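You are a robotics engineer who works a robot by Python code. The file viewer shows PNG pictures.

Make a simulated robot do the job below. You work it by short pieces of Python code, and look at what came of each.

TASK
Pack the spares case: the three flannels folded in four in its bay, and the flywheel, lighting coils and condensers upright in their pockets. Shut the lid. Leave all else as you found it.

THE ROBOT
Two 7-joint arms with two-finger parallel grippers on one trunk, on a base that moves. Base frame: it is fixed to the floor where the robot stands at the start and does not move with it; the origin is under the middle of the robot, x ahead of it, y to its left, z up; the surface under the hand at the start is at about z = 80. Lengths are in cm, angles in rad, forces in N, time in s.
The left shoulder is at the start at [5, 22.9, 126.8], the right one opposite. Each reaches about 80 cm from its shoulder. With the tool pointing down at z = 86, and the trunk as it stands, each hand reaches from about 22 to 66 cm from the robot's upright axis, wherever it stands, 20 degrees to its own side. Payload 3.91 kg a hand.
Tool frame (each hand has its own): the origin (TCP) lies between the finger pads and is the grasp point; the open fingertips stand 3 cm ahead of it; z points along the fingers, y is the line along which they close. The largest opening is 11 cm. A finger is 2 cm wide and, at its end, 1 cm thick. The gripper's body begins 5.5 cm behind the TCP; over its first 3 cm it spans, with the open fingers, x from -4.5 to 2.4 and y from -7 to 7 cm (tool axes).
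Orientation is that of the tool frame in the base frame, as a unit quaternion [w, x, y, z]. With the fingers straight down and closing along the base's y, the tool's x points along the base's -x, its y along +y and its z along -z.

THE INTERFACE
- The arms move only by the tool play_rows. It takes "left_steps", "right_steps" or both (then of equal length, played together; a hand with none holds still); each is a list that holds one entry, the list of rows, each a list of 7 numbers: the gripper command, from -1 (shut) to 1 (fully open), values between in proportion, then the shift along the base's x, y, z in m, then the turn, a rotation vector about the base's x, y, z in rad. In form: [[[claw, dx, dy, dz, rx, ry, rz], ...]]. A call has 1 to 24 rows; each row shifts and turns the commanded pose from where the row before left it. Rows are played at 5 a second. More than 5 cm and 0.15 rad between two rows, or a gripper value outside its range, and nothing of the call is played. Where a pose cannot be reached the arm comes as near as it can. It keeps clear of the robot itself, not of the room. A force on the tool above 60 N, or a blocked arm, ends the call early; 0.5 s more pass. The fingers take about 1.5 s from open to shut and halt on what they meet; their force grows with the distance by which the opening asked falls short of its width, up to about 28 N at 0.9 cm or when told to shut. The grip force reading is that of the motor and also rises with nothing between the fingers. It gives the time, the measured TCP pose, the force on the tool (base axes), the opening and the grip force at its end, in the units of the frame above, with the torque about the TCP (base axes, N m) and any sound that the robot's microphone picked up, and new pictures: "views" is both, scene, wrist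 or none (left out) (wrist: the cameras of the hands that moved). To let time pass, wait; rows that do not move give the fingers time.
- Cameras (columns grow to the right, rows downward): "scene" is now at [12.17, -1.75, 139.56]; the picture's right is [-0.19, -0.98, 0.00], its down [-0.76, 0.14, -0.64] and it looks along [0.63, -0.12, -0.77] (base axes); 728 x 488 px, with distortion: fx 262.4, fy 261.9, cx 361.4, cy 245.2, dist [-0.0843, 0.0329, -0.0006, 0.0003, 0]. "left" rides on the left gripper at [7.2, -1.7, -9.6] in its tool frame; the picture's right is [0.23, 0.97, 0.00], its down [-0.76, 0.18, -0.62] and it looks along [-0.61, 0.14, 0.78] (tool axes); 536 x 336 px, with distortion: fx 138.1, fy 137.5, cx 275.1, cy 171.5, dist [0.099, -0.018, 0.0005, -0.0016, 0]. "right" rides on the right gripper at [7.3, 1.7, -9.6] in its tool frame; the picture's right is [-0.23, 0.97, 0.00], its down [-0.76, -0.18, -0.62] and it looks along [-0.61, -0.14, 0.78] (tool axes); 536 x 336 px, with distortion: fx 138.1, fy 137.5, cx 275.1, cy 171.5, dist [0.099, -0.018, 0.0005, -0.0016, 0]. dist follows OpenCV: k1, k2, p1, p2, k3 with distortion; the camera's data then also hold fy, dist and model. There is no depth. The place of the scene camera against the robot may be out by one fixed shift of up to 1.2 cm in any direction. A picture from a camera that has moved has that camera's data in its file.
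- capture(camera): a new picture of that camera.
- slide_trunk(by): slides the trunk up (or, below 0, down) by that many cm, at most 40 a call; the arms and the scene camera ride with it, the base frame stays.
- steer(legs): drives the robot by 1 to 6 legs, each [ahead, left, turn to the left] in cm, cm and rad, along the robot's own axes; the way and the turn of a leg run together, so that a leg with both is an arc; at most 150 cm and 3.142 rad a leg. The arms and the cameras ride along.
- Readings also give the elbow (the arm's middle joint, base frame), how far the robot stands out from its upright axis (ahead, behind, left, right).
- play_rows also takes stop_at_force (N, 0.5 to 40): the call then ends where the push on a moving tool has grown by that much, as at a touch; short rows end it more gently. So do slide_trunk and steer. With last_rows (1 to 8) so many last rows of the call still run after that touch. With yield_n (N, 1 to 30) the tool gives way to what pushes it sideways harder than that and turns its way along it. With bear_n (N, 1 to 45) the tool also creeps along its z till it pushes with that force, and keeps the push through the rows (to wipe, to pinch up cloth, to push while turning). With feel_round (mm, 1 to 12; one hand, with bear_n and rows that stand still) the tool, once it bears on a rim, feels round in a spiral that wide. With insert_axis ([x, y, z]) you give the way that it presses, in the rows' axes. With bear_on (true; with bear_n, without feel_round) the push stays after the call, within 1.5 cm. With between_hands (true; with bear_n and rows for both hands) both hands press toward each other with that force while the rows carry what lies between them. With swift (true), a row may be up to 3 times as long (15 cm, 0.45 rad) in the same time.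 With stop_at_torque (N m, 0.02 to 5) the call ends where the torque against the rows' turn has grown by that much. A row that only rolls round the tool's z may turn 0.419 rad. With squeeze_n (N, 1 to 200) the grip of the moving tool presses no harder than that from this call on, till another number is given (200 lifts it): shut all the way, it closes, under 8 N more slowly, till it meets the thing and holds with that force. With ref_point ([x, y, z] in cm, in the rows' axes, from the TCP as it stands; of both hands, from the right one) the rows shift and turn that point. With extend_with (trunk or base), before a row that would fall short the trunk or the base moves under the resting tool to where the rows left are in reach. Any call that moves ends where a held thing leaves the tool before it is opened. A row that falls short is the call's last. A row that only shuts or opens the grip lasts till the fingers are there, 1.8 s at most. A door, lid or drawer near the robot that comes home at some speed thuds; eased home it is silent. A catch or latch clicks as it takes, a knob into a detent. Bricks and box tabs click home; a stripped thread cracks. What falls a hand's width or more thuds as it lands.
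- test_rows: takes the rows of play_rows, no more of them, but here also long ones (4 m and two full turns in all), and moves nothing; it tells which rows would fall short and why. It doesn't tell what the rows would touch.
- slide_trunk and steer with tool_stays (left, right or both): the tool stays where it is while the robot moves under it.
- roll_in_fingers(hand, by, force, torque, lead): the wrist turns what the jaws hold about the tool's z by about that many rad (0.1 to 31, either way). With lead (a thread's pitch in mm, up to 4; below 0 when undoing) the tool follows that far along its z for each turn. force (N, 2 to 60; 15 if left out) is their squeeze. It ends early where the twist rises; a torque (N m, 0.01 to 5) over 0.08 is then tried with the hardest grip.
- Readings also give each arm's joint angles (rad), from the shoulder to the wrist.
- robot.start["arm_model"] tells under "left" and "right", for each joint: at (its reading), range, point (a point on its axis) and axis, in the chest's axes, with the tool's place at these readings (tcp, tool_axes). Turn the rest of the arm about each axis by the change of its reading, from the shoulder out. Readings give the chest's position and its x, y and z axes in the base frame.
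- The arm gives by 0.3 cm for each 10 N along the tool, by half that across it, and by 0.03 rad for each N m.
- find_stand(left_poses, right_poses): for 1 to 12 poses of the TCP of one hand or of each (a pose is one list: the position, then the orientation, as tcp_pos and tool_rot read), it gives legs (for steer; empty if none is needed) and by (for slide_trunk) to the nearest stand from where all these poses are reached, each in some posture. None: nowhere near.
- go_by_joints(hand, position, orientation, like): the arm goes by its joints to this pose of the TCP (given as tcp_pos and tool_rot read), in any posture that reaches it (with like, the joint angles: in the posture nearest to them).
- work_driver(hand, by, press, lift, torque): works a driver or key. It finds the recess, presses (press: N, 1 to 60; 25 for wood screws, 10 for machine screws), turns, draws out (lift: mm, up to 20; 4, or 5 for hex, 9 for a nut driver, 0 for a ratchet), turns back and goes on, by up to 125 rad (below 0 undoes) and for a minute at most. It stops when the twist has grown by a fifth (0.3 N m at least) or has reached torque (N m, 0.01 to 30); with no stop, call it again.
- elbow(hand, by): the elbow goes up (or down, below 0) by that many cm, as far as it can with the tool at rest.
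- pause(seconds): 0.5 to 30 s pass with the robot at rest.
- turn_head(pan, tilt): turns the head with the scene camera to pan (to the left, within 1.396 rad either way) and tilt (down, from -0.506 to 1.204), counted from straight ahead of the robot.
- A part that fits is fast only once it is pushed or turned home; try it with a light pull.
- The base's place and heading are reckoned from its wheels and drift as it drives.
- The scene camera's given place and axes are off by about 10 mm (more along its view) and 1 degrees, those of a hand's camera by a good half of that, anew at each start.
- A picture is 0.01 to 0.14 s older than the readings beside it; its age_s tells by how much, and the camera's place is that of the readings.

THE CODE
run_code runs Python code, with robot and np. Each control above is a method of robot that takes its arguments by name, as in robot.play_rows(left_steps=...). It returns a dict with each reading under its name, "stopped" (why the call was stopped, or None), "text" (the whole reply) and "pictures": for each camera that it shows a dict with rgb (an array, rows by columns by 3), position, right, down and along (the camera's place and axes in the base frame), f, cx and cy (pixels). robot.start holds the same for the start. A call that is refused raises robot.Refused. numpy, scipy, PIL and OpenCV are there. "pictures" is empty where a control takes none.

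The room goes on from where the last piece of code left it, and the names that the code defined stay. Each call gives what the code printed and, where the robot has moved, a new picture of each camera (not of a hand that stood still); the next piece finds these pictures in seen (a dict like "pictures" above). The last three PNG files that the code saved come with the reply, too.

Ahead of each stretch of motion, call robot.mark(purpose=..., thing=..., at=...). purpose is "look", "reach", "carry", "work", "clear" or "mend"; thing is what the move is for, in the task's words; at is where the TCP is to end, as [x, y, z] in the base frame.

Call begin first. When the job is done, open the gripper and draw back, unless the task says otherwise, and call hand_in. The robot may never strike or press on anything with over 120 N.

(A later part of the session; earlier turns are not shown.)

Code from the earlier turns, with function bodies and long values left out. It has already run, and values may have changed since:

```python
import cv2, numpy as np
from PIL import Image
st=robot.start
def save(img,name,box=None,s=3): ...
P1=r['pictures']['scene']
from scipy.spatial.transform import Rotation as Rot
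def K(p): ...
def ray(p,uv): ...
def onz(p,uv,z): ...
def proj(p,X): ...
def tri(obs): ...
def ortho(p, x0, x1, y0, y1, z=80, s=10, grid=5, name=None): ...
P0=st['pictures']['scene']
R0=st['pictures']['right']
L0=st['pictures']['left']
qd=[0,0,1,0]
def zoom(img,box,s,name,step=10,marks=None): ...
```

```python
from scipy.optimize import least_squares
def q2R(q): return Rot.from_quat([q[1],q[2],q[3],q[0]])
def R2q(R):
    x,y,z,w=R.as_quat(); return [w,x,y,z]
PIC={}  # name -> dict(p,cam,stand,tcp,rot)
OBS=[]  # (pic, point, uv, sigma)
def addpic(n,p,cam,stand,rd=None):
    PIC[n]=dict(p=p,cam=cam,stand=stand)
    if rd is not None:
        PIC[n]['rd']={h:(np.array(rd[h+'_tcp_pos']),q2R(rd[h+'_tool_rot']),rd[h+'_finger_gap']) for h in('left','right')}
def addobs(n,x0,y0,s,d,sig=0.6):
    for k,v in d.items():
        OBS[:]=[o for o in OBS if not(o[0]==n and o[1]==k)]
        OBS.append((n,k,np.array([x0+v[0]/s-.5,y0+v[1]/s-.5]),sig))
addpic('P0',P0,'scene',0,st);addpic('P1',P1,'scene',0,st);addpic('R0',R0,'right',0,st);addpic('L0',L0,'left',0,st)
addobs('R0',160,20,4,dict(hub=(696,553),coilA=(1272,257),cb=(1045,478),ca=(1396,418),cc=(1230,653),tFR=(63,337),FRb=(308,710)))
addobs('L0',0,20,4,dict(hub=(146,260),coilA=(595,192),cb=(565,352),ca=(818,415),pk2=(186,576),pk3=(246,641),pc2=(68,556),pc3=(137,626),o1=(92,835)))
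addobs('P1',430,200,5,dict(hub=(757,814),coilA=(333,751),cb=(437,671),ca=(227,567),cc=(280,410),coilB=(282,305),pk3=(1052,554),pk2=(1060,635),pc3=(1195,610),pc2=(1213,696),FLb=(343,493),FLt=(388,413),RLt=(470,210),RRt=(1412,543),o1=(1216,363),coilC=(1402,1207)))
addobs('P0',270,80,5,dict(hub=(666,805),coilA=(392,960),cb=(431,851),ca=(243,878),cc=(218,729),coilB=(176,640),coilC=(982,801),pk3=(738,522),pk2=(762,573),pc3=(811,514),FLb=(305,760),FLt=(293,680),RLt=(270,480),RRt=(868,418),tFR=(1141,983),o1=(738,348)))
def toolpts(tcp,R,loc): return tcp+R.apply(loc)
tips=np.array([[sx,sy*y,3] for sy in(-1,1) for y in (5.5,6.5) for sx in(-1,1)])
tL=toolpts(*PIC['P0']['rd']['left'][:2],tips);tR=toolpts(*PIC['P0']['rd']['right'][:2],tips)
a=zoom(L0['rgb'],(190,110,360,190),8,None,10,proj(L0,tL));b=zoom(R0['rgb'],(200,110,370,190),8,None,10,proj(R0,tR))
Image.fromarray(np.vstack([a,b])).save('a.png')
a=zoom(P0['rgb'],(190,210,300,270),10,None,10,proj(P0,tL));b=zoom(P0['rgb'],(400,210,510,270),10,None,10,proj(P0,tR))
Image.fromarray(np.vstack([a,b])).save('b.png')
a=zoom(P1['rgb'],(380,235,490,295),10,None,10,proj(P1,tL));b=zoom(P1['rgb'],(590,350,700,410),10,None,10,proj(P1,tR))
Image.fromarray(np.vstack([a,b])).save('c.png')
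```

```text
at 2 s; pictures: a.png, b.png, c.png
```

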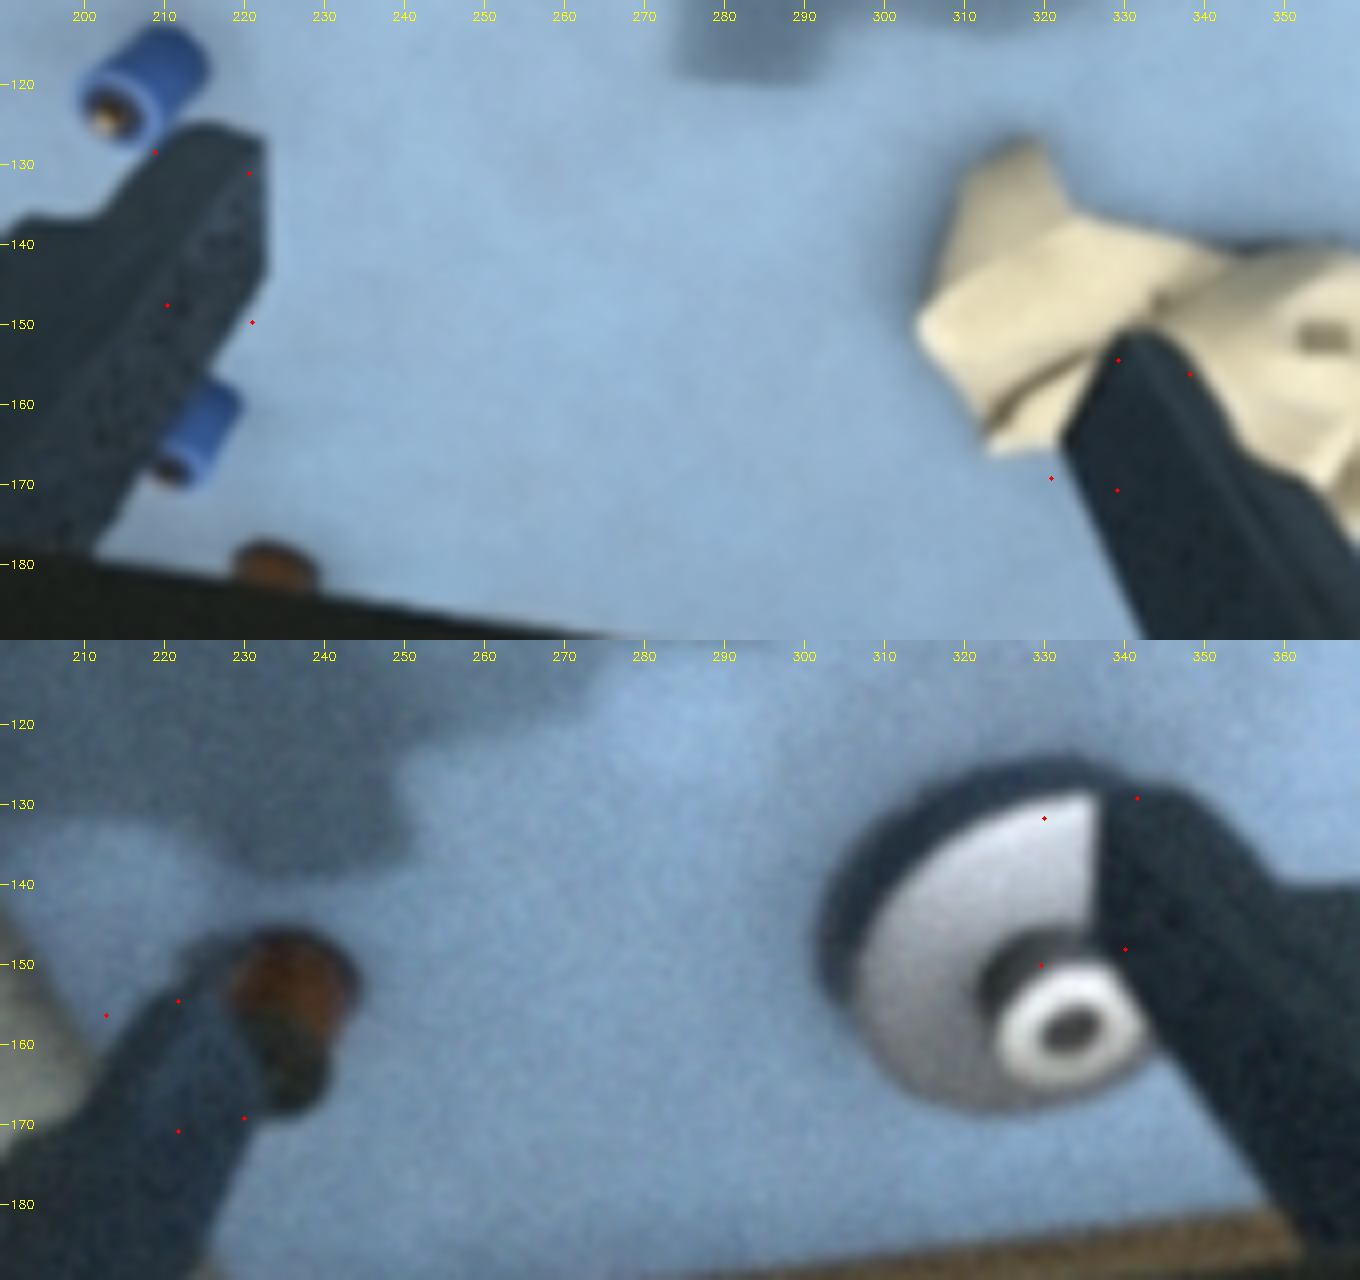

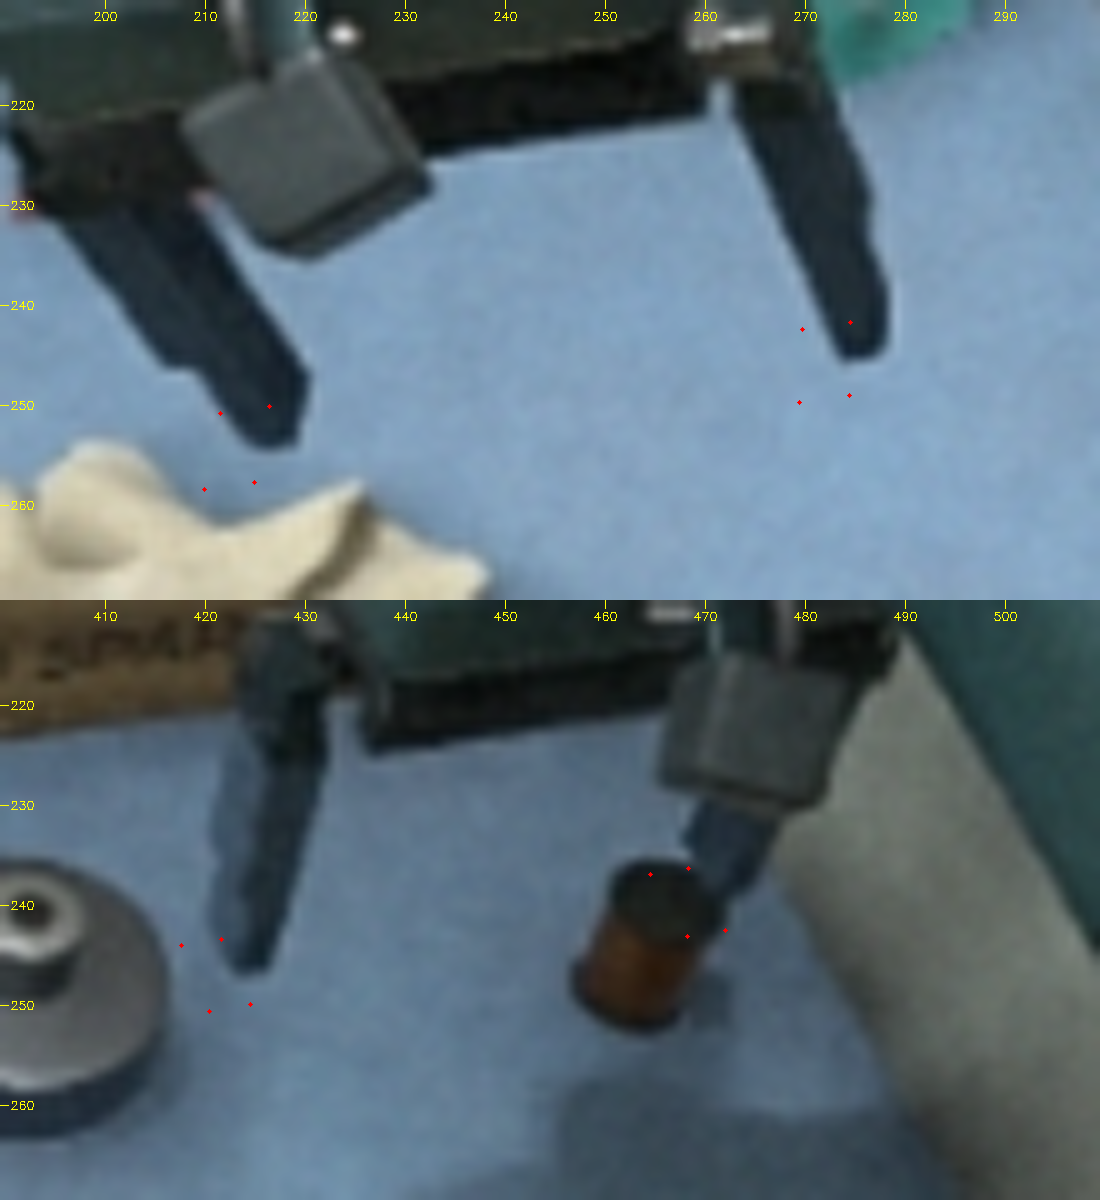

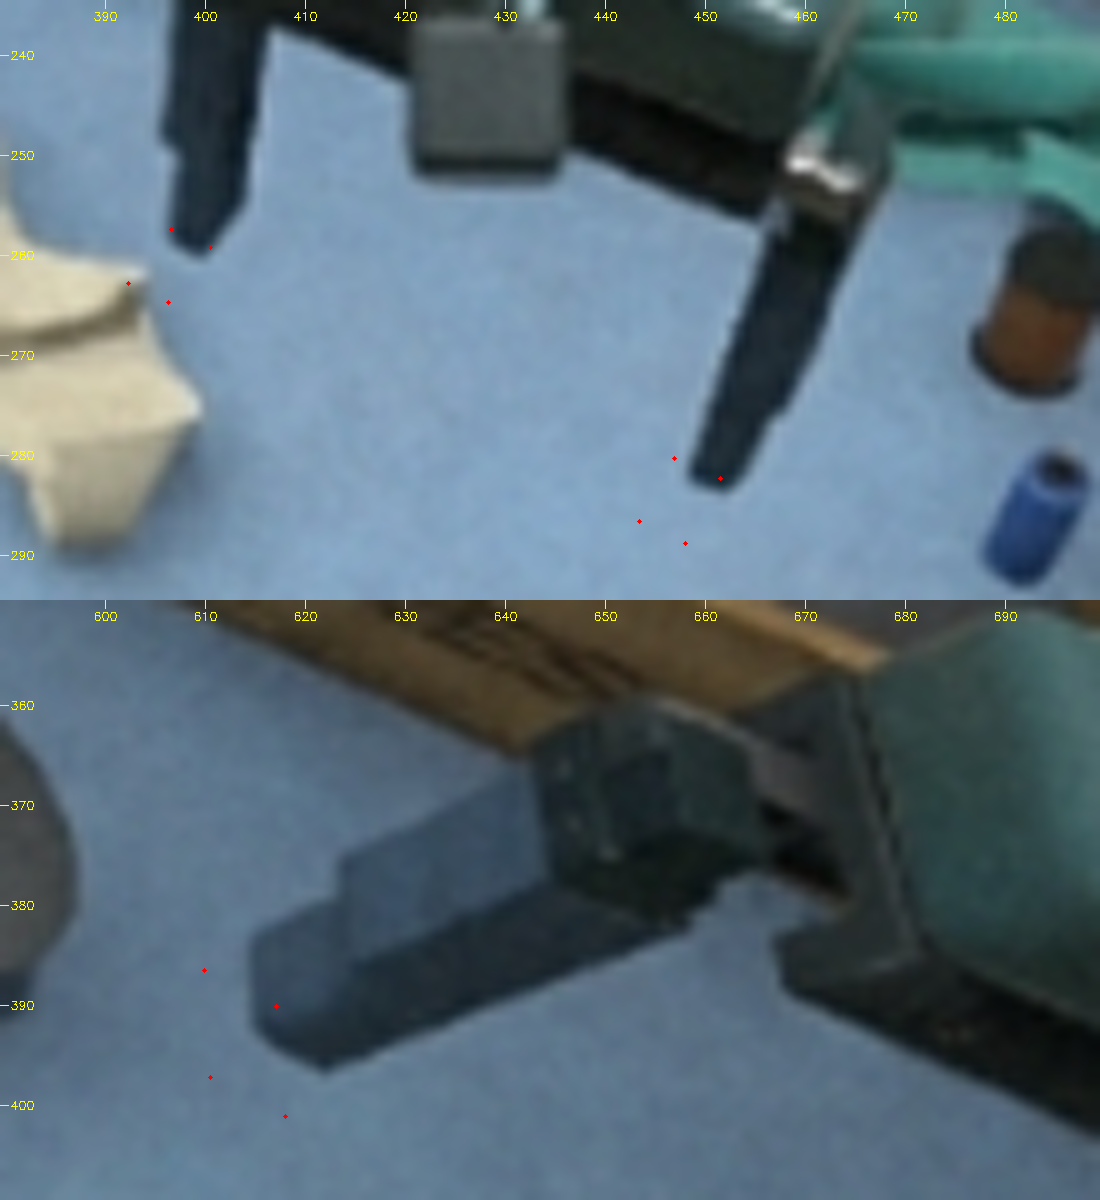

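```python
TOBS=[] # (pic, hand, local pt, uv, sigma)
def addt(n,hand,x0,y0,s,lst,sig=0.7):
    for loc,v in lst: TOBS.append((n,hand,np.array(loc,float),np.array([x0+v[0]/s-.5,y0+v[1]/s-.5]),sig))
addt('L0','left',190,110,8,[((1,-5.5,3),(266,138)),((-1,-5.5,3),(268,274)),((1,5.5,3),(1120,326)),((-1,5.5,3),(1062,440))])
addt('R0','right',200,110,8,[((1,5.5,3),(1099,148)),((-1,5.5,3),(1093,292)),((-1,-5.5,3),(262,462))])
addt('P0','left',190,210,10,[((1,6,3),(272,449)),((1,-6,3),(862,360))])
addt('P0','right',400,210,10,[((1,6,3),(250,374)),((1,-6,3),(738,297))])
addt('P1','left',380,235,10,[((1,6,3),(190,250)),((1,-6,3),(712,487))])
addt('P1','right',590,350,10,[((1,6,3),(290,452)),((-1,6.5,3),(250,340))])
CAL={'scene':np.zeros(6),'left':np.zeros(6),'right':np.zeros(6),'shift':np.zeros(3)}
STAND={0:np.zeros(3)}
def corr(p,cam,cal=None):
    cal=cal or CAL;c=cal[cam]
    M=np.stack([p['right'],p['down'],p['along']],1)
    U,_,Vt=np.linalg.svd(M);M=U@Vt
    M2=M@Rot.from_rotvec(c[:3]).as_matrix()
    q=dict(p);q['right'],q['down'],q['along']=M2.T
    q['position']=p['position']+M@c[3:]+(cal['shift'] if cam=='scene' else 0)
    return q
def fproj(p,X):
    X=np.atleast_2d(X)-p['position']
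    z=X@p['along'];a=X@p['right']/z;b=X@p['down']/z;r2=a*a+b*b;k1,k2,p1,p2,k3=p['dist'];f=1+k1*r2+k2*r2*r2
    return np.stack([(a*f+2*p1*a*b+p2*(r2+2*a*a))*p['f']+p['cx'],(b*f+p1*(r2+2*b*b)+2*p2*a*b)*p['fy']+p['cy']],1)
PTS={}
CONS=[] # functions of pts -> residual list
def BA(verbose=True,refstand=0):
    names=sorted({o[1] for o in OBS})
    for k in names:
        if k not in PTS:
            ob=[(corr(PIC[o[0]]['p'],PIC[o[0]]['cam']),o[2]) for o in OBS if o[1]==k]
            PTS[k]=onz(ob[0][0],ob[0][1],84.)
    stands=sorted({v['stand'] for v in PIC.values()}-{refstand})
    keys=sorted({(h,tuple(np.round(v['rd'][h][0],0))) for n,v in PIC.items() if 'rd' in v for h in('left','right') if v['cam']==h or any(t[0]==n and t[1]==h for t in TOBS)})
    def key(n,h): return keys.index((h,tuple(np.round(PIC[n]['rd'][h][0],0))))
    def unpack(x):
        cal={'scene':x[0:6],'left':x[6:12],'right':x[12:18],'shift':x[18:21]};i=21
        S={refstand:np.zeros(3)}
        for s in stands: S[s]=x[i:i+3];i+=3
        E=x[i:i+6*len(keys)].reshape(-1,6);i+=6*len(keys)
        return cal,S,E,dict(zip(names,x[i:].reshape(-1,3)))
    def tostand(X,s):
        c,sn=np.cos(s[2]),np.sin(s[2]);d=X-np.array([60,0,0])
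        return np.array([60+c*d[0]-sn*d[1]+s[0],sn*d[0]+c*d[1]+s[1],d[2]])
    def res(x,det=False):
        cal,S,E,pts=unpack(x);out=[];D=[]
        cams={n:corr(v['p'],v['cam'],cal) for n,v in PIC.items()}
        for n,k,uv,sg in OBS:
            X=tostand(pts[k],S[PIC[n]['stand']]);cam=PIC[n]['cam']
            if cam!='scene':
                e=E[key(n,cam)];t=PIC[n]['rd'][cam][0];X=X-e[:3];X=X-np.cross(e[3:],X-t)
            r=fproj(cams[n],X)[0]-uv;out+=list(r/sg);D.append((n,k,r))
        for n,h,loc,uv,sg in TOBS:
            t,R,g=PIC[n]['rd'][h];X=t+R.apply(loc)
            if PIC[n]['cam']!=h: e=E[key(n,h)];X=X+e[:3]+np.cross(e[3:],X-t)
            r=fproj(cams[n],X)[0]-uv;out+=list(r/sg);D.append((n,h+str(loc),r))
        out+=list(cal['scene']/[.012,.012,.012,.6,.6,.9])+list(cal['shift']/.6)
        for h in('left','right'): out+=list(cal[h]/[.008,.008,.008,.4,.4,.5])
        for s in stands: out+=list(S[s]/[1,1,.02])
        out+=list((E/[.2,.2,.2,.004,.004,.004]).ravel())
        for f in CONS: out+=list(f(pts))
        for k in names: out+=list((pts[k]-PTS[k])/50)
        return D if det else np.array(out)
    x0=np.concatenate([CAL['scene'],CAL['left'],CAL['right'],CAL['shift']]+[STAND.get(s,np.zeros(3)) for s in stands]+[np.zeros(6*len(keys))]+[PTS[k] for k in names])
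    sol=least_squares(res,x0,loss='soft_l1',f_scale=2,x_scale='jac',max_nfev=40)
    cal,S,E,pts=unpack(sol.x);CAL.update(cal);STAND.update(S);PTS.update(pts)
    if verbose:
        np.set_printoptions(precision=3,suppress=True,linewidth=150)
        print('cost',sol.cost);print(CAL);print(STAND)
        for k,e in zip(keys,E): print(k[0],np.array(k[1]),e)
        for k in names: print(k,np.round(PTS[k],2))
        for n,k,r in res(sol.x,True):
            if np.linalg.norm(r)>1.0: print('  res',n,k,np.round(r,1))
def same(*ks,ax=2,sg=0.05): return lambda p:[(p[k][ax]-p[ks[0]][ax])/sg for k in ks[1:]]
CONS[:]=[same('coilA','coilB','coilC'),same('ca','cb','cc'),same('pk2','pk3','pc2','pc3'),same('FLt','RLt','RRt'),same('FLb','FRb','tFR',sg=.15),
  lambda p:[(p['FLb'][0]-p['FLt'][0])/.1,(p['FLb'][1]-p['FLt'][1])/.1,(p['tFR'][2]-80)/.6]]
BA()
```

```text
cost 18.98111044674151
{'scene': array([-0.006, -0.017,  0.005,  0.249,  0.286, -0.116]), 'left': array([-0.006, -0.01 , -0.005,  0.037,  0.44 , -0.234]), 'right': array([ 0.004, -0.007, -0.004, -0.292,  0.293,  0.475]), 'shift': array([-0.062, -0.054, -0.124])}
{0: array([0., 0., 0.])}
left [ 49.  16. 101.] [ 0.038 -0.147  0.19  -0.002 -0.001 -0.   ]
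right [ 47. -28.  96.] [-0.031  0.154 -0.091 -0.002  0.002  0.   ]
FLb [67.64 -1.48 79.28]
FLt [67.64 -1.47 86.29]
FRb [ 66.73 -44.08  79.28]
RLt [87.31 -1.97 86.29]
RRt [ 86.69 -44.16  86.29]
ca [55.51  2.66 83.94]
cb [55.38 -7.5  83.94]
cc [66.98  3.4  83.95]
coilA [48.78 -4.32 84.01]
coilB [75.05  5.52 84.01]
coilC [ 52.87 -38.38  84.01]
hub [ 55.24 -20.34  84.93]
o1 [ 86.82 -33.88  92.76]
pc2 [ 75.61 -38.67  82.51]
pc3 [ 81.1  -38.79  82.52]
pk2 [ 75.72 -33.34  82.51]
pk3 [ 81.2  -33.46  82.52]
tFR [ 42.69 -44.51  79.28]
  res R0 right[-1.   5.5  3. ] [-0.2  1.2]
at 2 s; pictures: none, as the robot has not moved
```

```python
def brief(r):
    print('t',r['time'],'stopped',r['stopped'])
    for h in('left','right'):
        print(h,r[h+'_tcp_pos'],r[h+'_tool_rot'],'F',r[h+'_ft_force'],'gap',r[h+'_finger_gap'],'g',r[h+'_gripper_force'],'elb',r[h+'_elbow'],'q',r[h+'_joint angles'])
    ex=[l for l in r['text'].split('\n') if not l.startswith(('left_','right_','time','chest axes','head pan','trunk travel'))]
    print(' | '.join(ex))
print('wall',onz(corr(R0,'right'),[(237,22),(250,80)],0),onz(corr(P0,'scene'),[(437,350),(470,395)],0))
robot.mark(purpose="reach",thing="flywheel",at=[67,-18,95.8])
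r=robot.turn_head(pan=-0.5,tilt=0.9)
r=robot.steer(legs=[[20,10,0]]);brief(r)
r=robot.slide_trunk(by=-10,tool_stays='both');brief(r)
RD=r
```

```text
wall [[ 24.288 -43.036   0.   ]
 [ 47.415 -44.827   0.   ]] [[ 47.246 -46.378   0.   ]
 [ 23.684 -54.529   0.   ]]
t 5.3 stopped None
left [69.68, 25.9, 101.21] [0.002, -0.003, 1.0, 0.001] F [0.1, 0.0, 0.2] gap 11.0 g 0.2 elb [50.9, 49.5, 120.61] q [1.321, 0.63, -1.431, 1.613, -1.777, 1.571, -2.168]
right [67.74, -18.5, 95.76] [0.002, -0.003, 1.0, 0.004] F [0.2, -0.4, 0.4] gap 11.0 g 0.1 elb [40.89, -26.3, 103.39] q [0.513, 0.463, -0.281, 1.655, 0.606, -2.007, 0.318]
robot x, y, heading: [20.5, 9.75, 0.002] | stands out: [54.0, 30.0, 46.0, 43.0] | chest position: [20.51, 9.94, 126.84]
t 7.4 stopped None
left [69.63, 25.95, 101.29] [0.003, -0.004, 1.0, 0.0] F [-0.1, 0.2, 0.1] gap 11.0 g 0.0 elb [51.69, 49.5, 114.91] q [1.47, 0.628, -1.33, 1.634, -1.646, 1.754, -2.147]
right [67.72, -18.46, 95.81] [0.001, -0.003, 1.0, 0.003] F [0.6, -0.5, 0.1] gap 11.0 g 0.0 elb [44.3, -33.0, 102.6] q [0.846, 0.74, -0.606, 1.73, 1.082, -2.016, 0.613]
robot x, y, heading: [20.55, 9.78, 0.002] | stands out: [54.0, 30.0, 46.0, 50.0] | chest position: [20.49, 9.97, 117.06]
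at 7 s; pictures: scene, right, left
```

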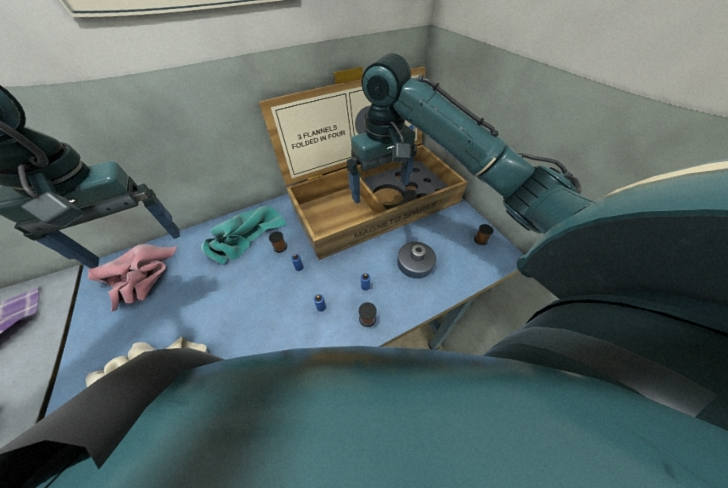

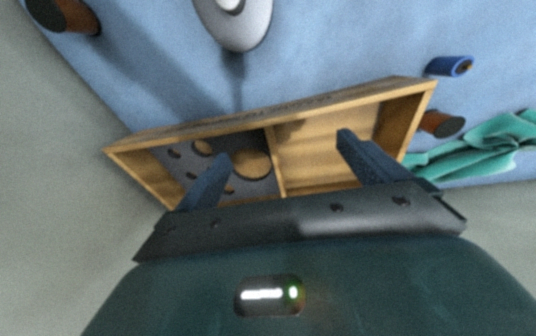

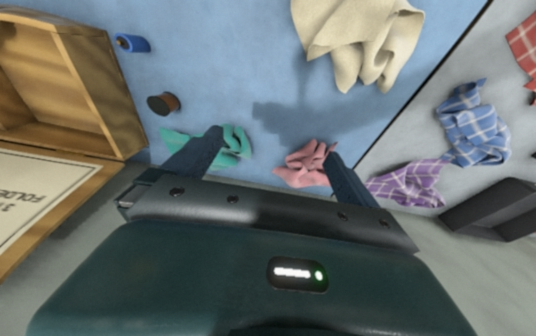

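```python
P2,R2,L2=seen['scene'],seen['right'],seen['left']
addpic('P2',P2,'scene',1,RD);addpic('R2',R2,'right',1,RD);addpic('L2',L2,'left',1,RD)
def cp(n): return corr(PIC[n]['p'],PIC[n]['cam'])
def allp(): return np.array(list(PTS.values()))
print(tri([(cp('P0'),(461,68)),(cp('P2'),(432,25))]))
zoom(P2['rgb'],(255,130,505,335),6,'a.png',10,fproj(cp('P2'),allp()))
zoom(R2['rgb'],(90,100,310,220),7,'b.png',10,fproj(cp('R2'),allp()))
a=zoom(R2['rgb'],(360,40,500,160),6,None,10,fproj(cp('R2'),allp()));b=zoom(L2['rgb'],(80,10,200,170),6,None,10,fproj(cp('L2'),allp()))
c=np.zeros((960,1560,3),'u1');c[:720,:840]=a;c[:,840:]=b;Image.fromarray(c).save('c.png')
```

```text
(array([ 91.567, -45.591, 114.855]), [0.14679105807366655, 0.14679105807368215])
at 7 s; pictures: a.png, b.png, c.png
```

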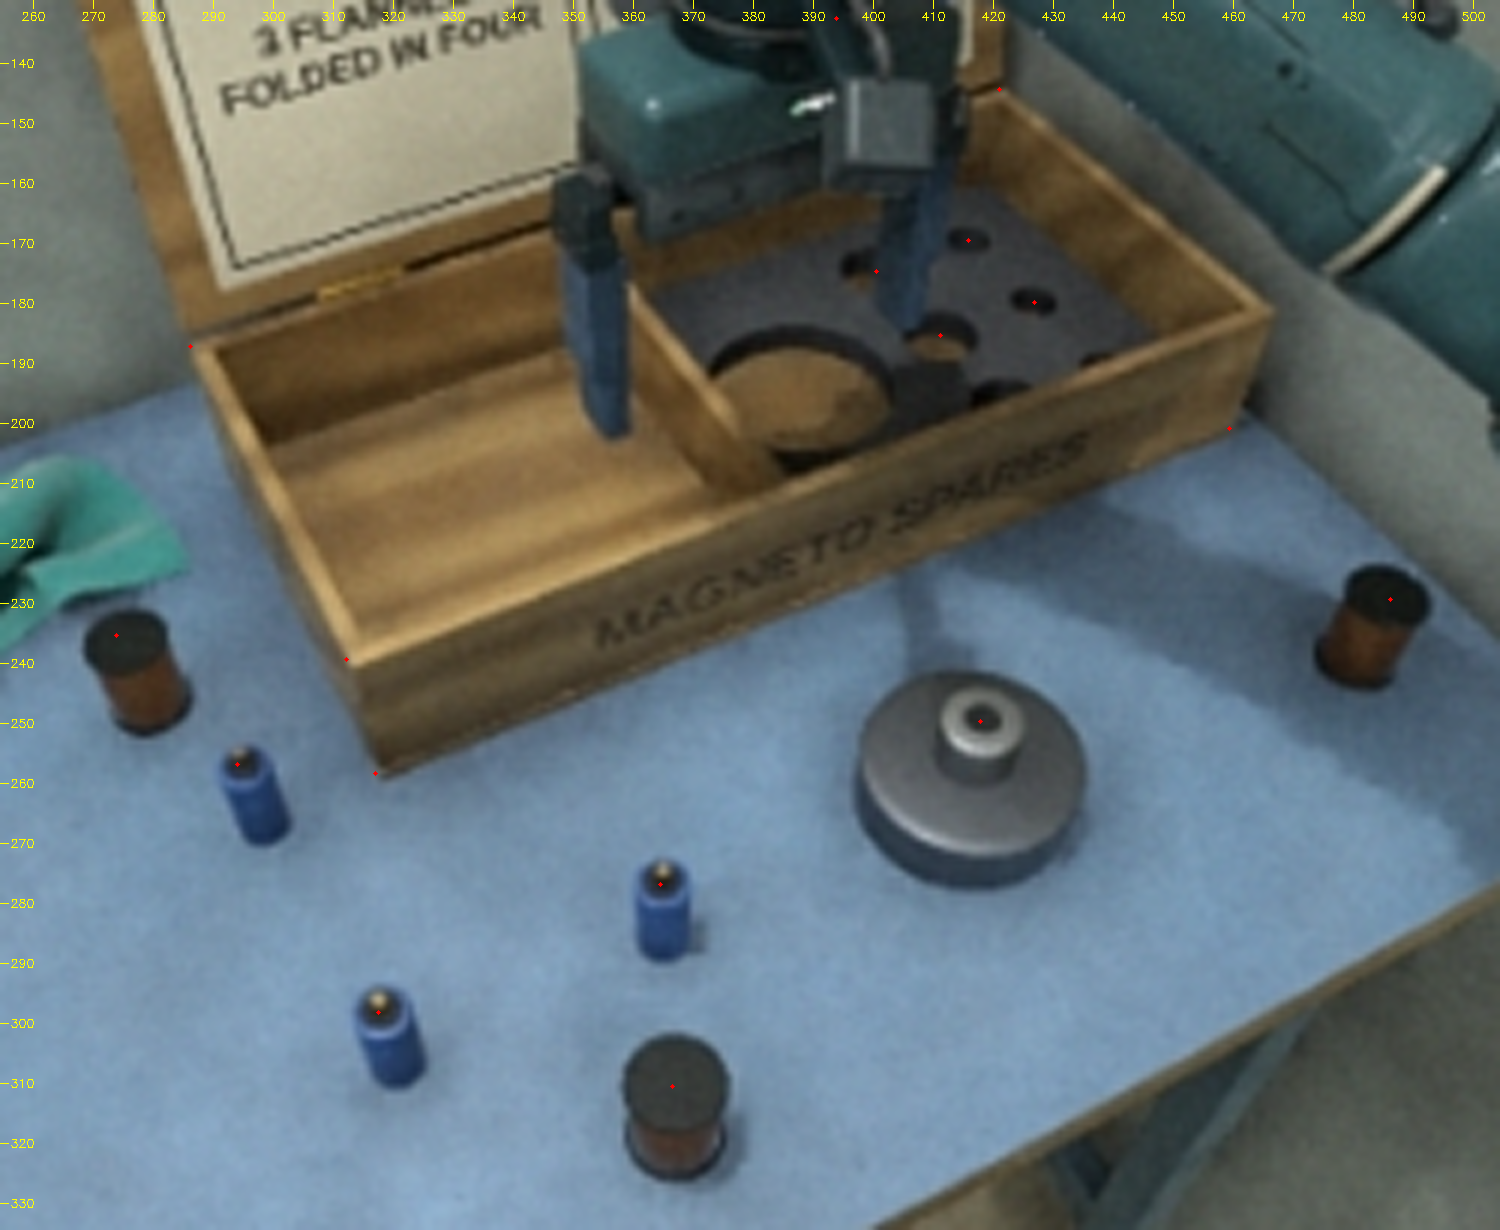

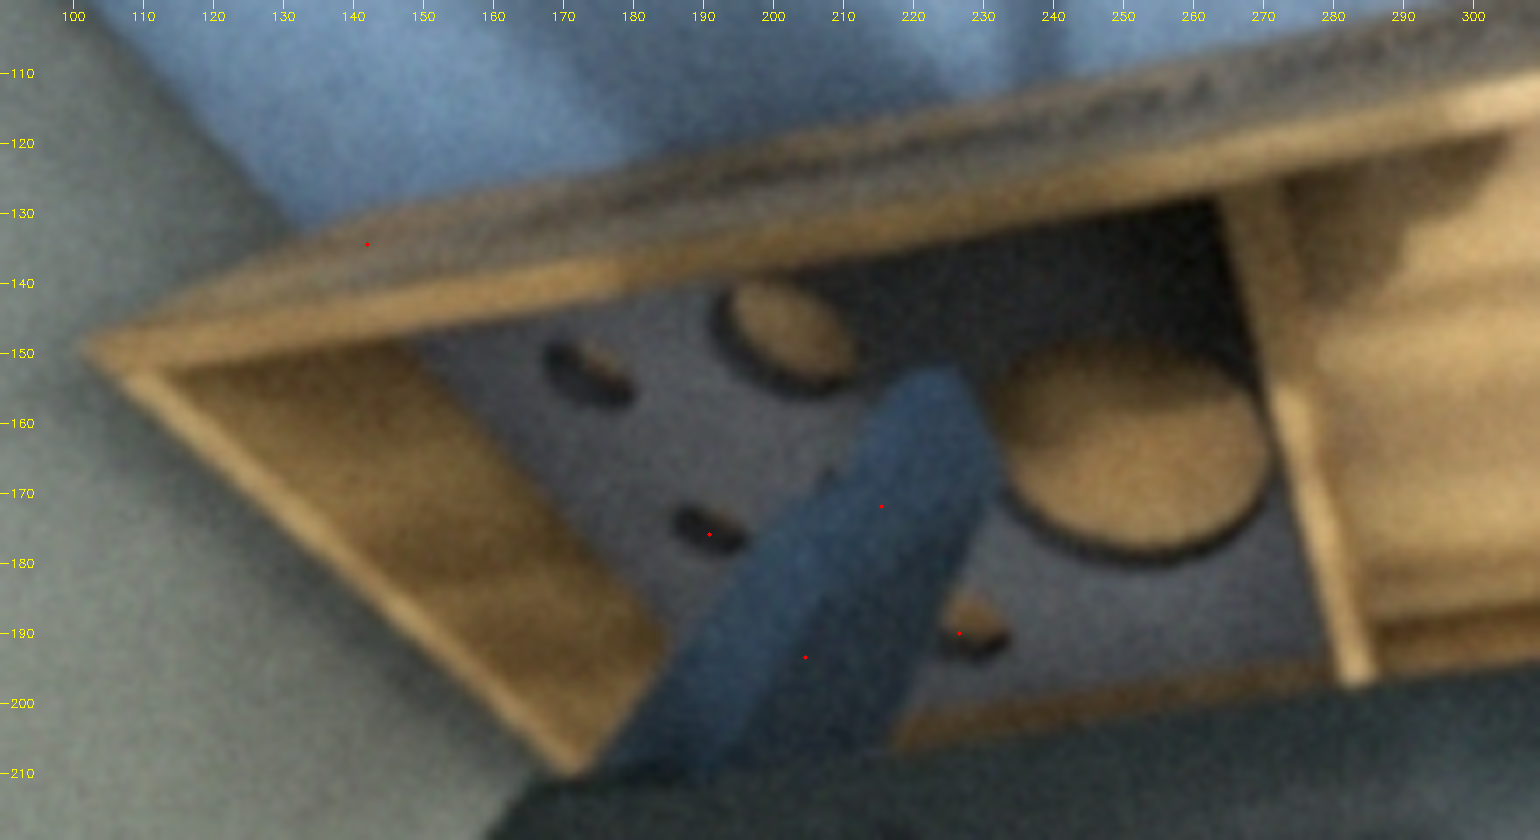

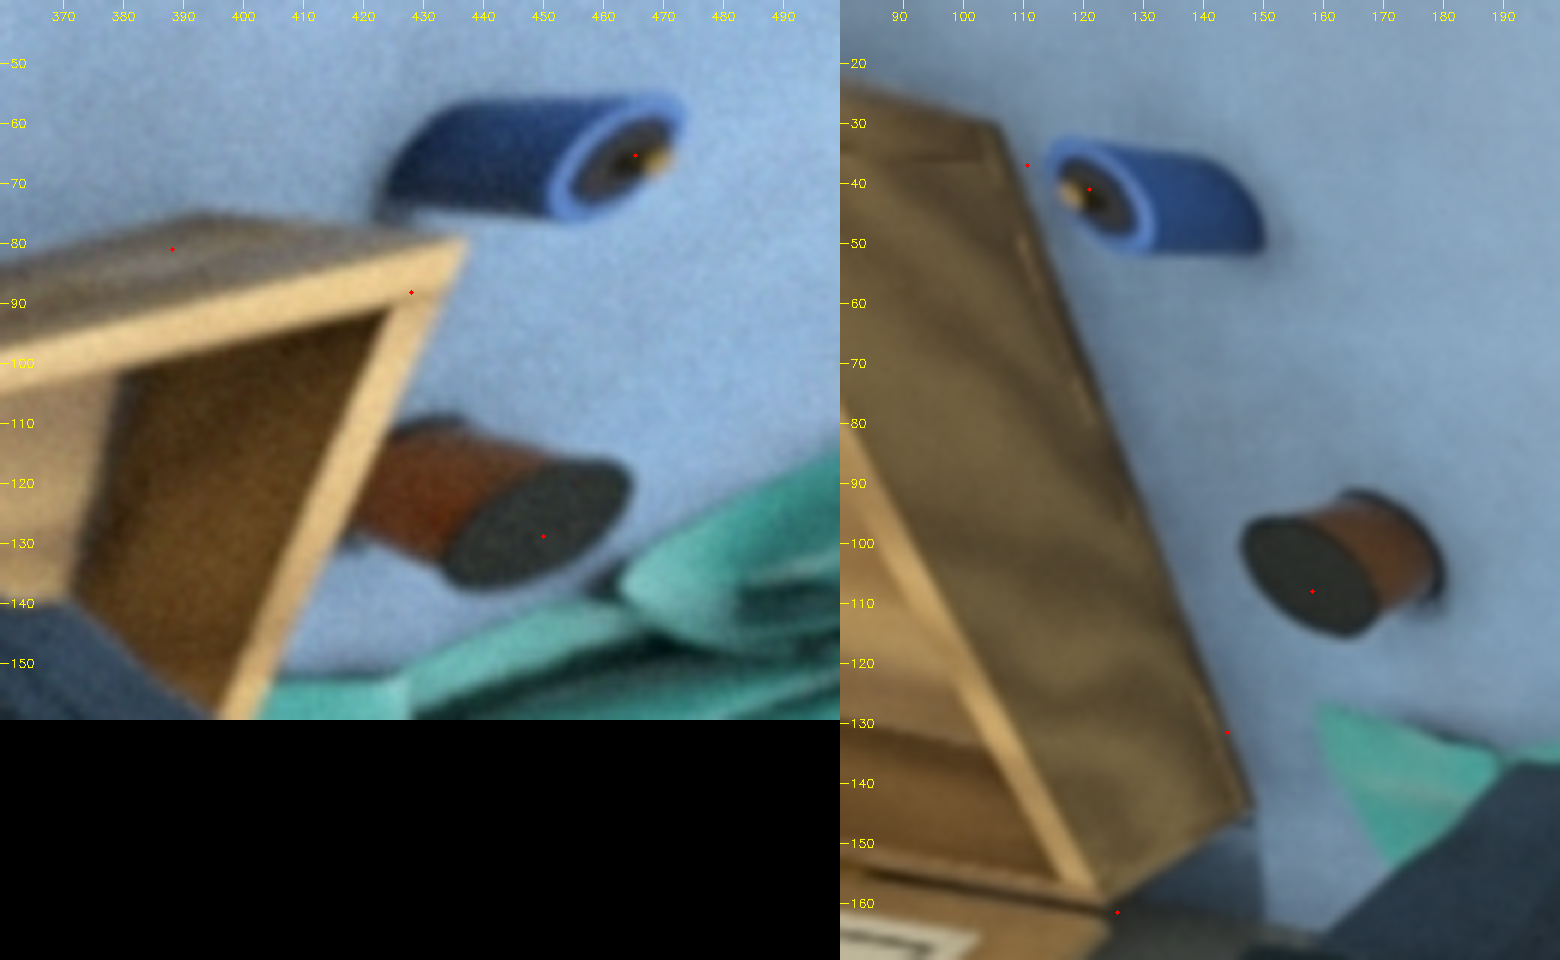

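```python
OBS[:]=[o for o in OBS if not(o[0]=='R0' and o[1]=='FRb')]
addobs('P2',255,130,6,dict(hub=(982,718),coilA=(676,1084),cb=(663,879),ca=(381,1007),cc=(243,763),coilB=(126,641),coilC=(1387,597),pk2=(941,336),pc2=(1033,301),pc3=(968,239),FLb=(384,779),FLt=(355,672),RLt=(196,346),RRt=(1000,90),FRt=(1275,312),FRb=(1237,426),pf=(801,390)))
addobs('R2',90,100,7,dict(pc1=(588,376),pc2=(709,531),pk1=(785,338),FRt=(80,346)))
addobs('R2',360,40,6,dict(cc=(617,160),coilB=(538,525),FLt=(468,238),FLb=(197,212)),0.8)
addobs('L2',80,10,6,dict(cc=(1098-840,196),coilB=(1310-840,578),FLb=(998-840,122),RLt=(1103-840,903),RLb=(1256-840,808)),0.8)
addt('R2','right',90,100,7,[((-1,-5.5,3),(1004,468)),((1,-5.5,3),(955,368))])
addt('P2','right',255,130,6,[((1,6,3),(617,438))])
addobs('P0',0,0,1,dict(wc=(461.5,68.5)),1.5);addobs('P2',0,0,1,dict(wc=(432.5,25.5)),1.5)
CONS[:]=[same('coilA','coilB','coilC'),same('ca','cb','cc'),same('pk2','pk3','pc2','pc3','pc1','pk1','pf'),same('FLt','RLt','RRt','FRt'),same('FLb','FRb','RLb','tFR',sg=.15),
  lambda p:[(p[a+'b'][i]-p[a+'t'][i])/.1 for a in('FL','FR','RL') for i in(0,1)]+[(p['tFR'][2]-80)/.6],
  lambda p:list((p['pc1']+p['pc3']-2*p['pc2'])/.05)+list((p['pk1']+p['pk3']-2*p['pk2'])/.05)]
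BA(refstand=1) if False else None
STAND.clear();STAND.update({0:np.zeros(3),1:np.zeros(3)})
BA(refstand=1)
zoom(P2['rgb'],(240,0,560,200),5,'a.png',20)
zoom(P0['rgb'],(400,0,728,420),3,'b.png',20)
zoom(P1['rgb'],(380,140,500,300),8,'c.png',10);
```

```text
cost 35.79923343162103
{'scene': array([-0.008, -0.019,  0.006,  0.453,  0.16 , -0.117]), 'left': array([-0.005, -0.011, -0.005,  0.061,  0.459, -0.231]), 'right': array([ 0.005, -0.011, -0.005, -0.281,  0.319,  0.364]), 'shift': array([-0.238, -0.005,  0.002])}
{0: array([ 0.086,  0.205, -0.003]), 1: array([0., 0., 0.])}
left [ 49.  16. 101.] [ 0.057 -0.069  0.15  -0.001 -0.001  0.   ]
left [ 70.  26. 101.] [-0.015 -0.081  0.048 -0.001  0.    -0.001]
right [ 47. -28.  96.] [-0.068  0.107 -0.147 -0.001  0.002 -0.001]
right [ 68. -18.  96.] [ 0.054  0.044 -0.032 -0.002  0.     0.001]
FLb [66.77 -1.55 79.87]
FLt [66.72 -1.49 86.8 ]
FRb [ 65.89 -43.56  79.98]
FRt [ 65.89 -43.51  86.79]
RLb [86.52 -1.99 79.88]
RLt [86.51 -2.   86.8 ]
RRt [ 85.85 -43.67  86.8 ]
ca [55.5   2.49 83.77]
cb [55.37 -7.73 83.77]
cc [67.01  3.21 83.77]
coilA [48.72 -4.54 83.87]
coilB [74.74  5.31 83.87]
coilC [ 52.91 -38.69  83.87]
hub [ 55.25 -20.63  84.77]
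o1 [ 86.82 -33.97  92.66]
pc1 [ 70.19 -38.74  82.4 ]
pc2 [ 75.65 -38.83  82.4 ]
pc3 [ 81.11 -38.92  82.4 ]
pf [ 75.58 -25.8   82.4 ]
pk1 [ 70.18 -33.27  82.4 ]
pk2 [ 75.69 -33.44  82.4 ]
pk3 [ 81.21 -33.6   82.4 ]
tFR [ 42.5  -44.52  79.82]
wc [ 91.79 -45.94 114.71]
  res P0 RRt [-1.  -0.3]
  res P0 tFR [ 0.2 -1.2]
  res L0 left[-1.  -5.5  3. ] [0.2 1. ]
  res R0 right[-1.   5.5  3. ] [-0.1  1.2]
  res R0 right[-1.  -5.5  3. ] [ 1.1 -0.4]
  res R2 right[ 1.  -5.5  3. ] [-0.9 -0.6]
at 7 s; pictures: a.png, b.png, c.png
```

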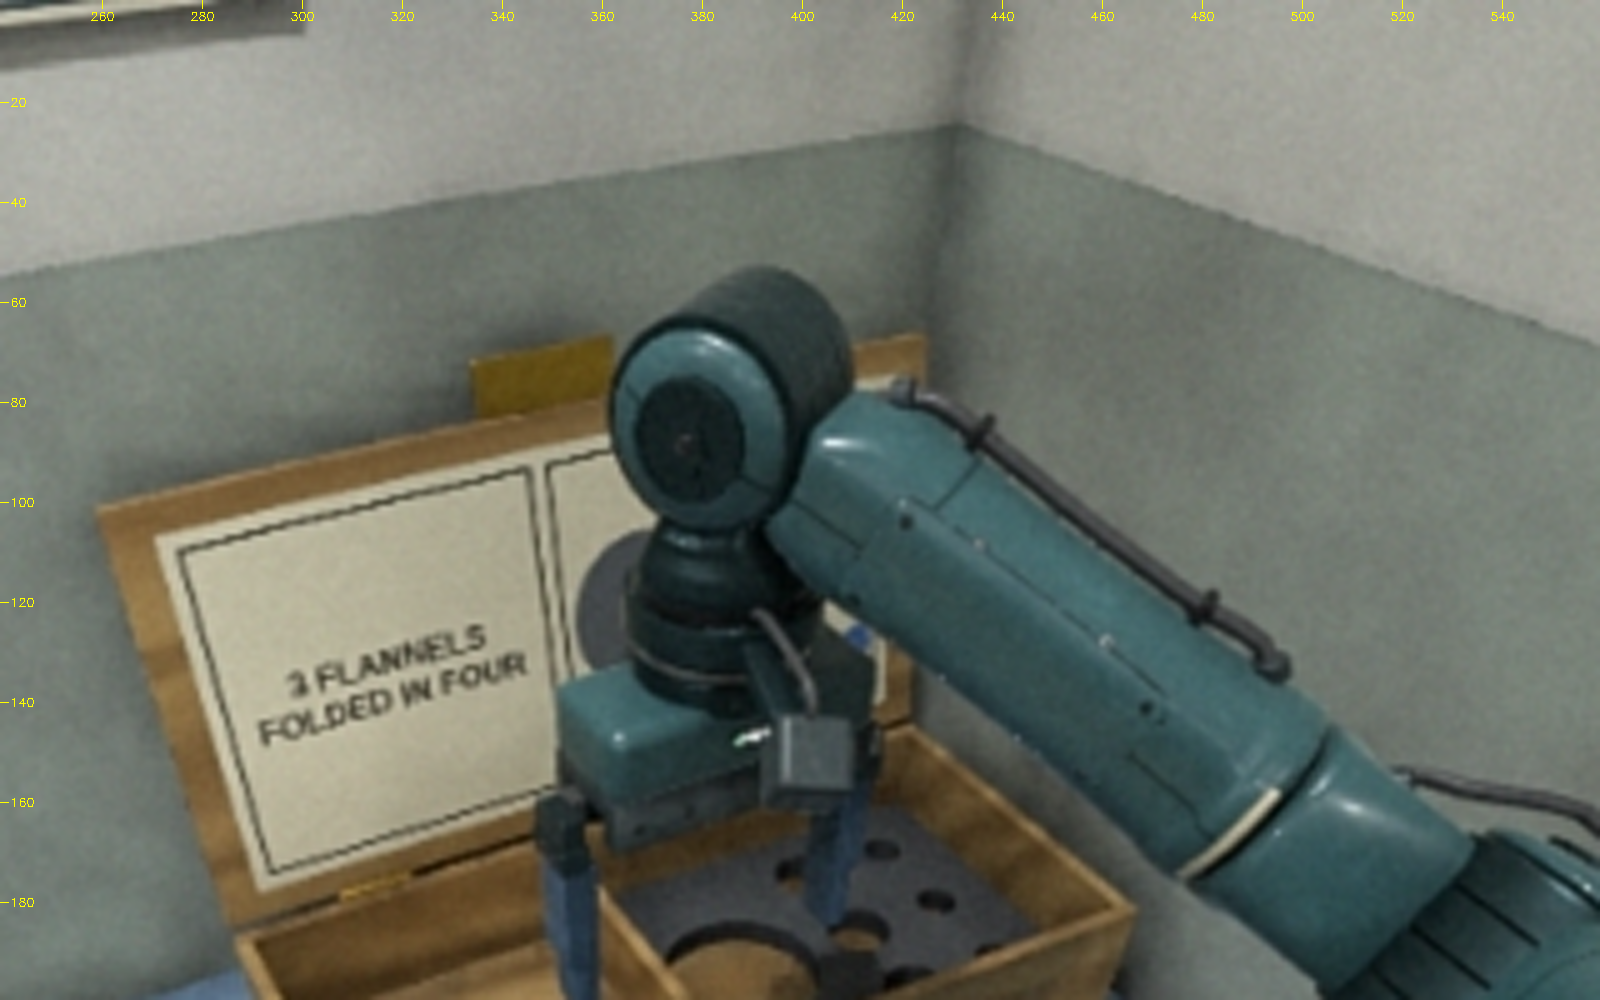

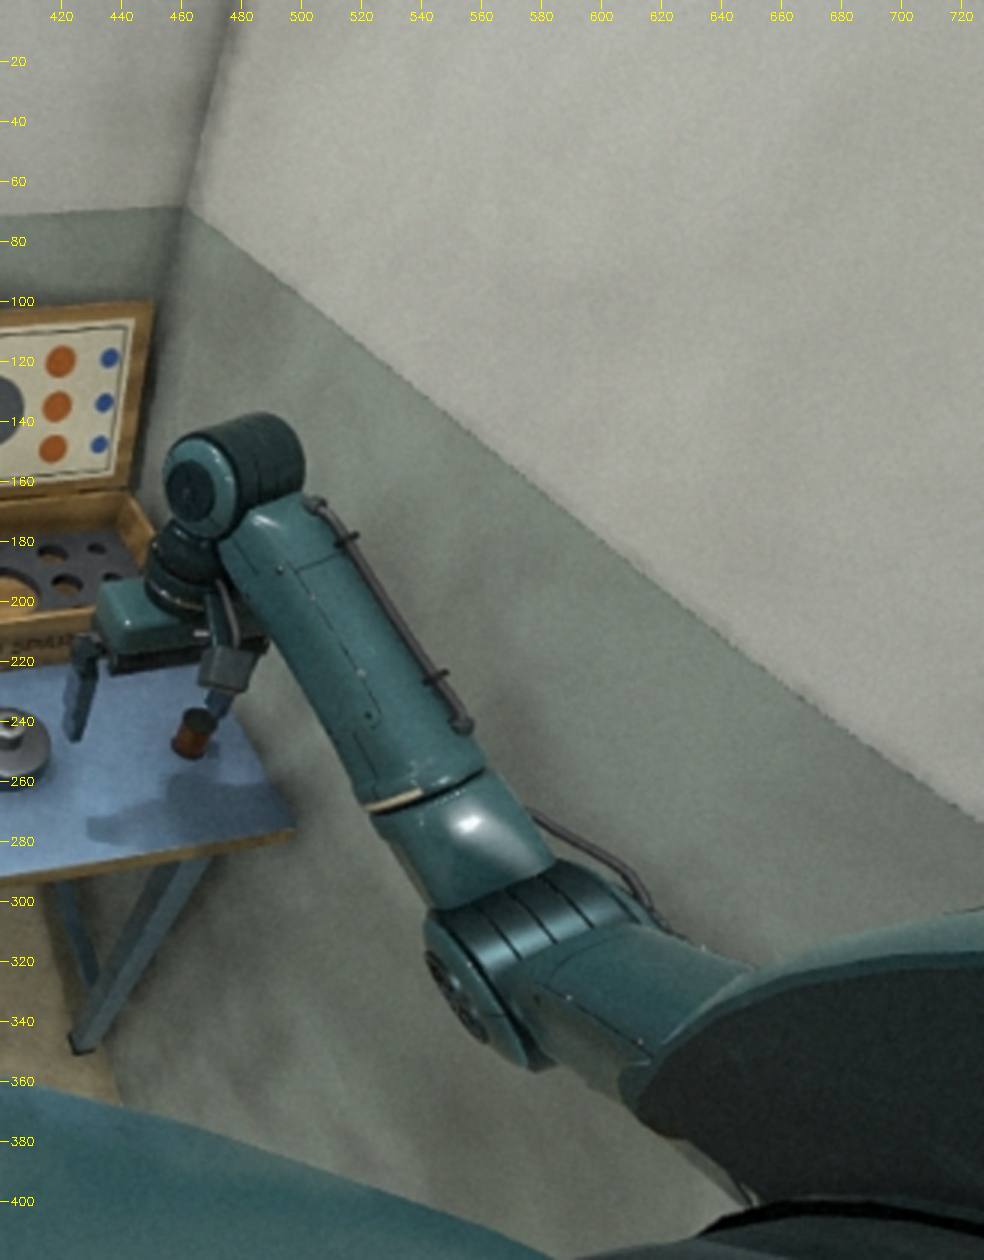

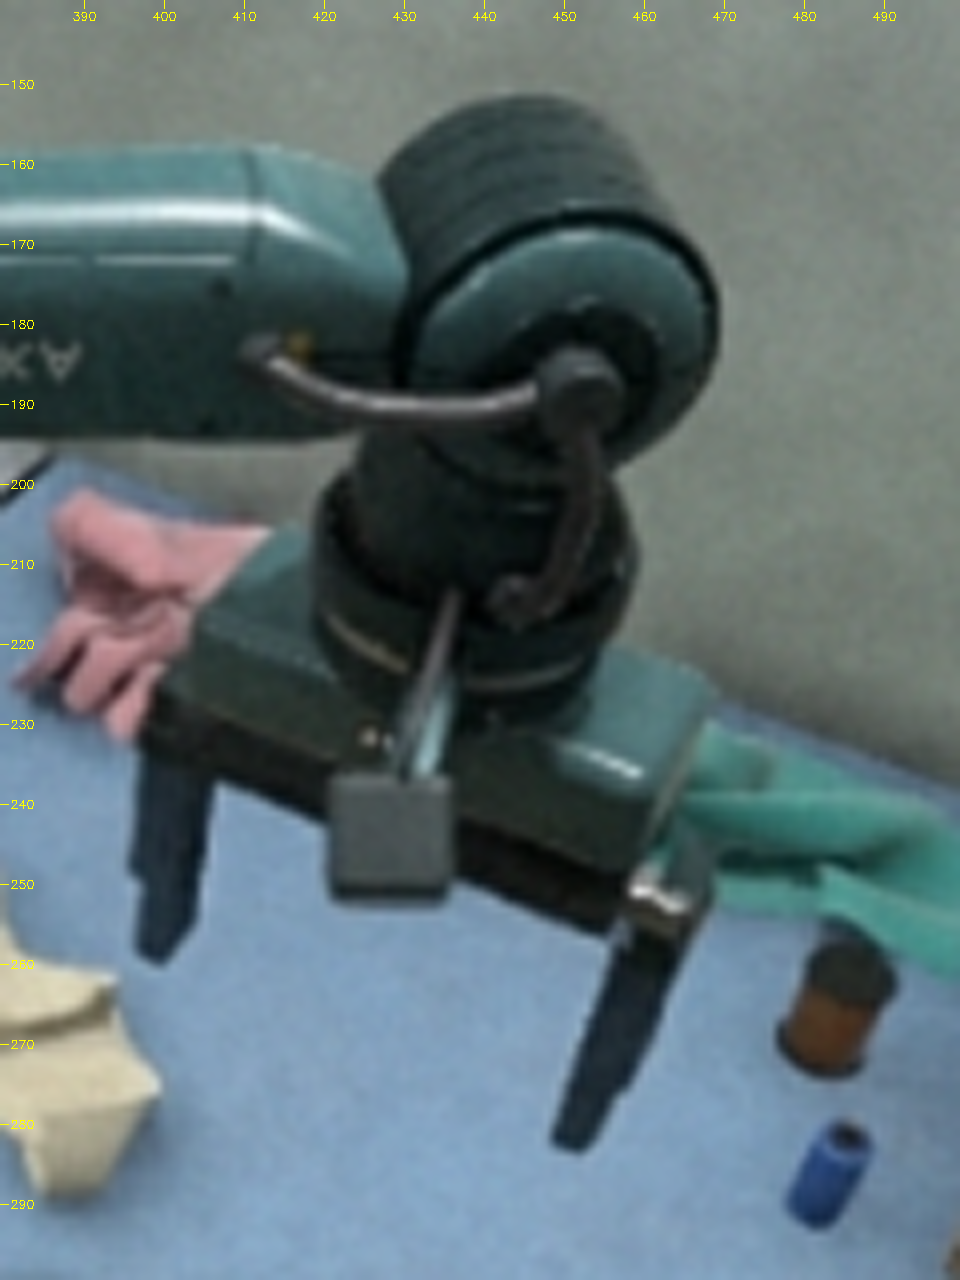

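```python
addobs('P2',240,0,5,dict(lidTL=(96,507),lidTR=(924,334),tabL=(471,358),tabR=(612,337),wc=(962,123)))
addobs('P0',270,80,5,dict(lidTL=(222,155),lidTR=(906,101),tabL=(516,86),tabR=(632,77)))
addobs('P0',400,0,3,dict(wc=(186,205)))
CONS.append(same('lidTL','lidTR',sg=.1));CONS.append(same('tabL','tabR',sg=.1))
BA(False,1)
for k in('lidTL','lidTR','tabL','tabR','wc'):print(k,PTS[k])
print('wall line',onz(cp('P0'),[(400+560/3,505/3),(400+975/3,818/3)],PTS['wc'][2]),onz(cp('P2'),[(240+1300/5,238/5),(240+1595/5,345/5)],PTS['wc'][2]))
print('floor line',onz(cp('P0'),[(400+122/3,1100/3),(400+45/3,895/3)],0))
def circ(c,r,n=40): a=np.linspace(0,2*np.pi,n,endpoint=False);return np.array(c)+r*np.stack([np.cos(a),np.sin(a),0*a],1)
def boxpts(x0,x1,y0,y1,z0,z1,n=12):
    t=np.linspace(0,1,n);o=[]
    for a in(0,1):
        for b in(0,1):
            o+=[[x0+(x1-x0)*s,(y0,y1)[a],(z0,z1)[b]] for s in t]+[[(x0,x1)[a],y0+(y1-y0)*s,(z0,z1)[b]] for s in t]+[[(x0,x1)[a],(y0,y1)[b],z0+(z1-z0)*s] for s in t]
    return np.array(o)
t,R,g=PIC['P2']['rd']['right']
m=[t+R.apply(boxpts(-2.4,2.4,-5.2,5.2,-9.6,-5.5))]
for k,r_ in dict(pf=4.45,pk2=1.8,pk1=1.8,pc2=1.15,pc3=1.15,pc1=1.15,hub=1.4,coilA=1.55,coilC=1.55,coilB=1.55,ca=.9,cb=.9,cc=.9).items(): m.append(circ(PTS[k],r_,12))
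m.append(circ(PTS['hub']-[0,0,2.4],4.2,24));m.append(circ([*PTS['hub'][:2],79.9],4.2,24))
M=np.vstack(m)
zoom(P2['rgb'],(330,115,505,335),6,'a.png',10,fproj(cp('P2'),M))
zoom(R2['rgb'],(130,0,330,200),6,'b.png',10,fproj(cp('R2'),M[len(m[0]):]));
```

```text
lidTL [ 90.481  -1.987 106.911]
lidTR [ 89.462 -43.562 106.903]
tabL [ 90.611 -19.391 109.274]
tabR [ 90.099 -26.154 109.262]
wc [ 92.046 -46.171 114.788]
wall line [[ 40.674 -45.055 114.788]
 [ 19.8   -44.618 114.788]] [[ 70.566 -45.621 114.788]
 [ 57.655 -45.079 114.788]]
floor line [[ 38.636 -45.072   0.   ]
 [ 78.326 -43.803   0.   ]]
at 7 s; pictures: a.png, b.png
```

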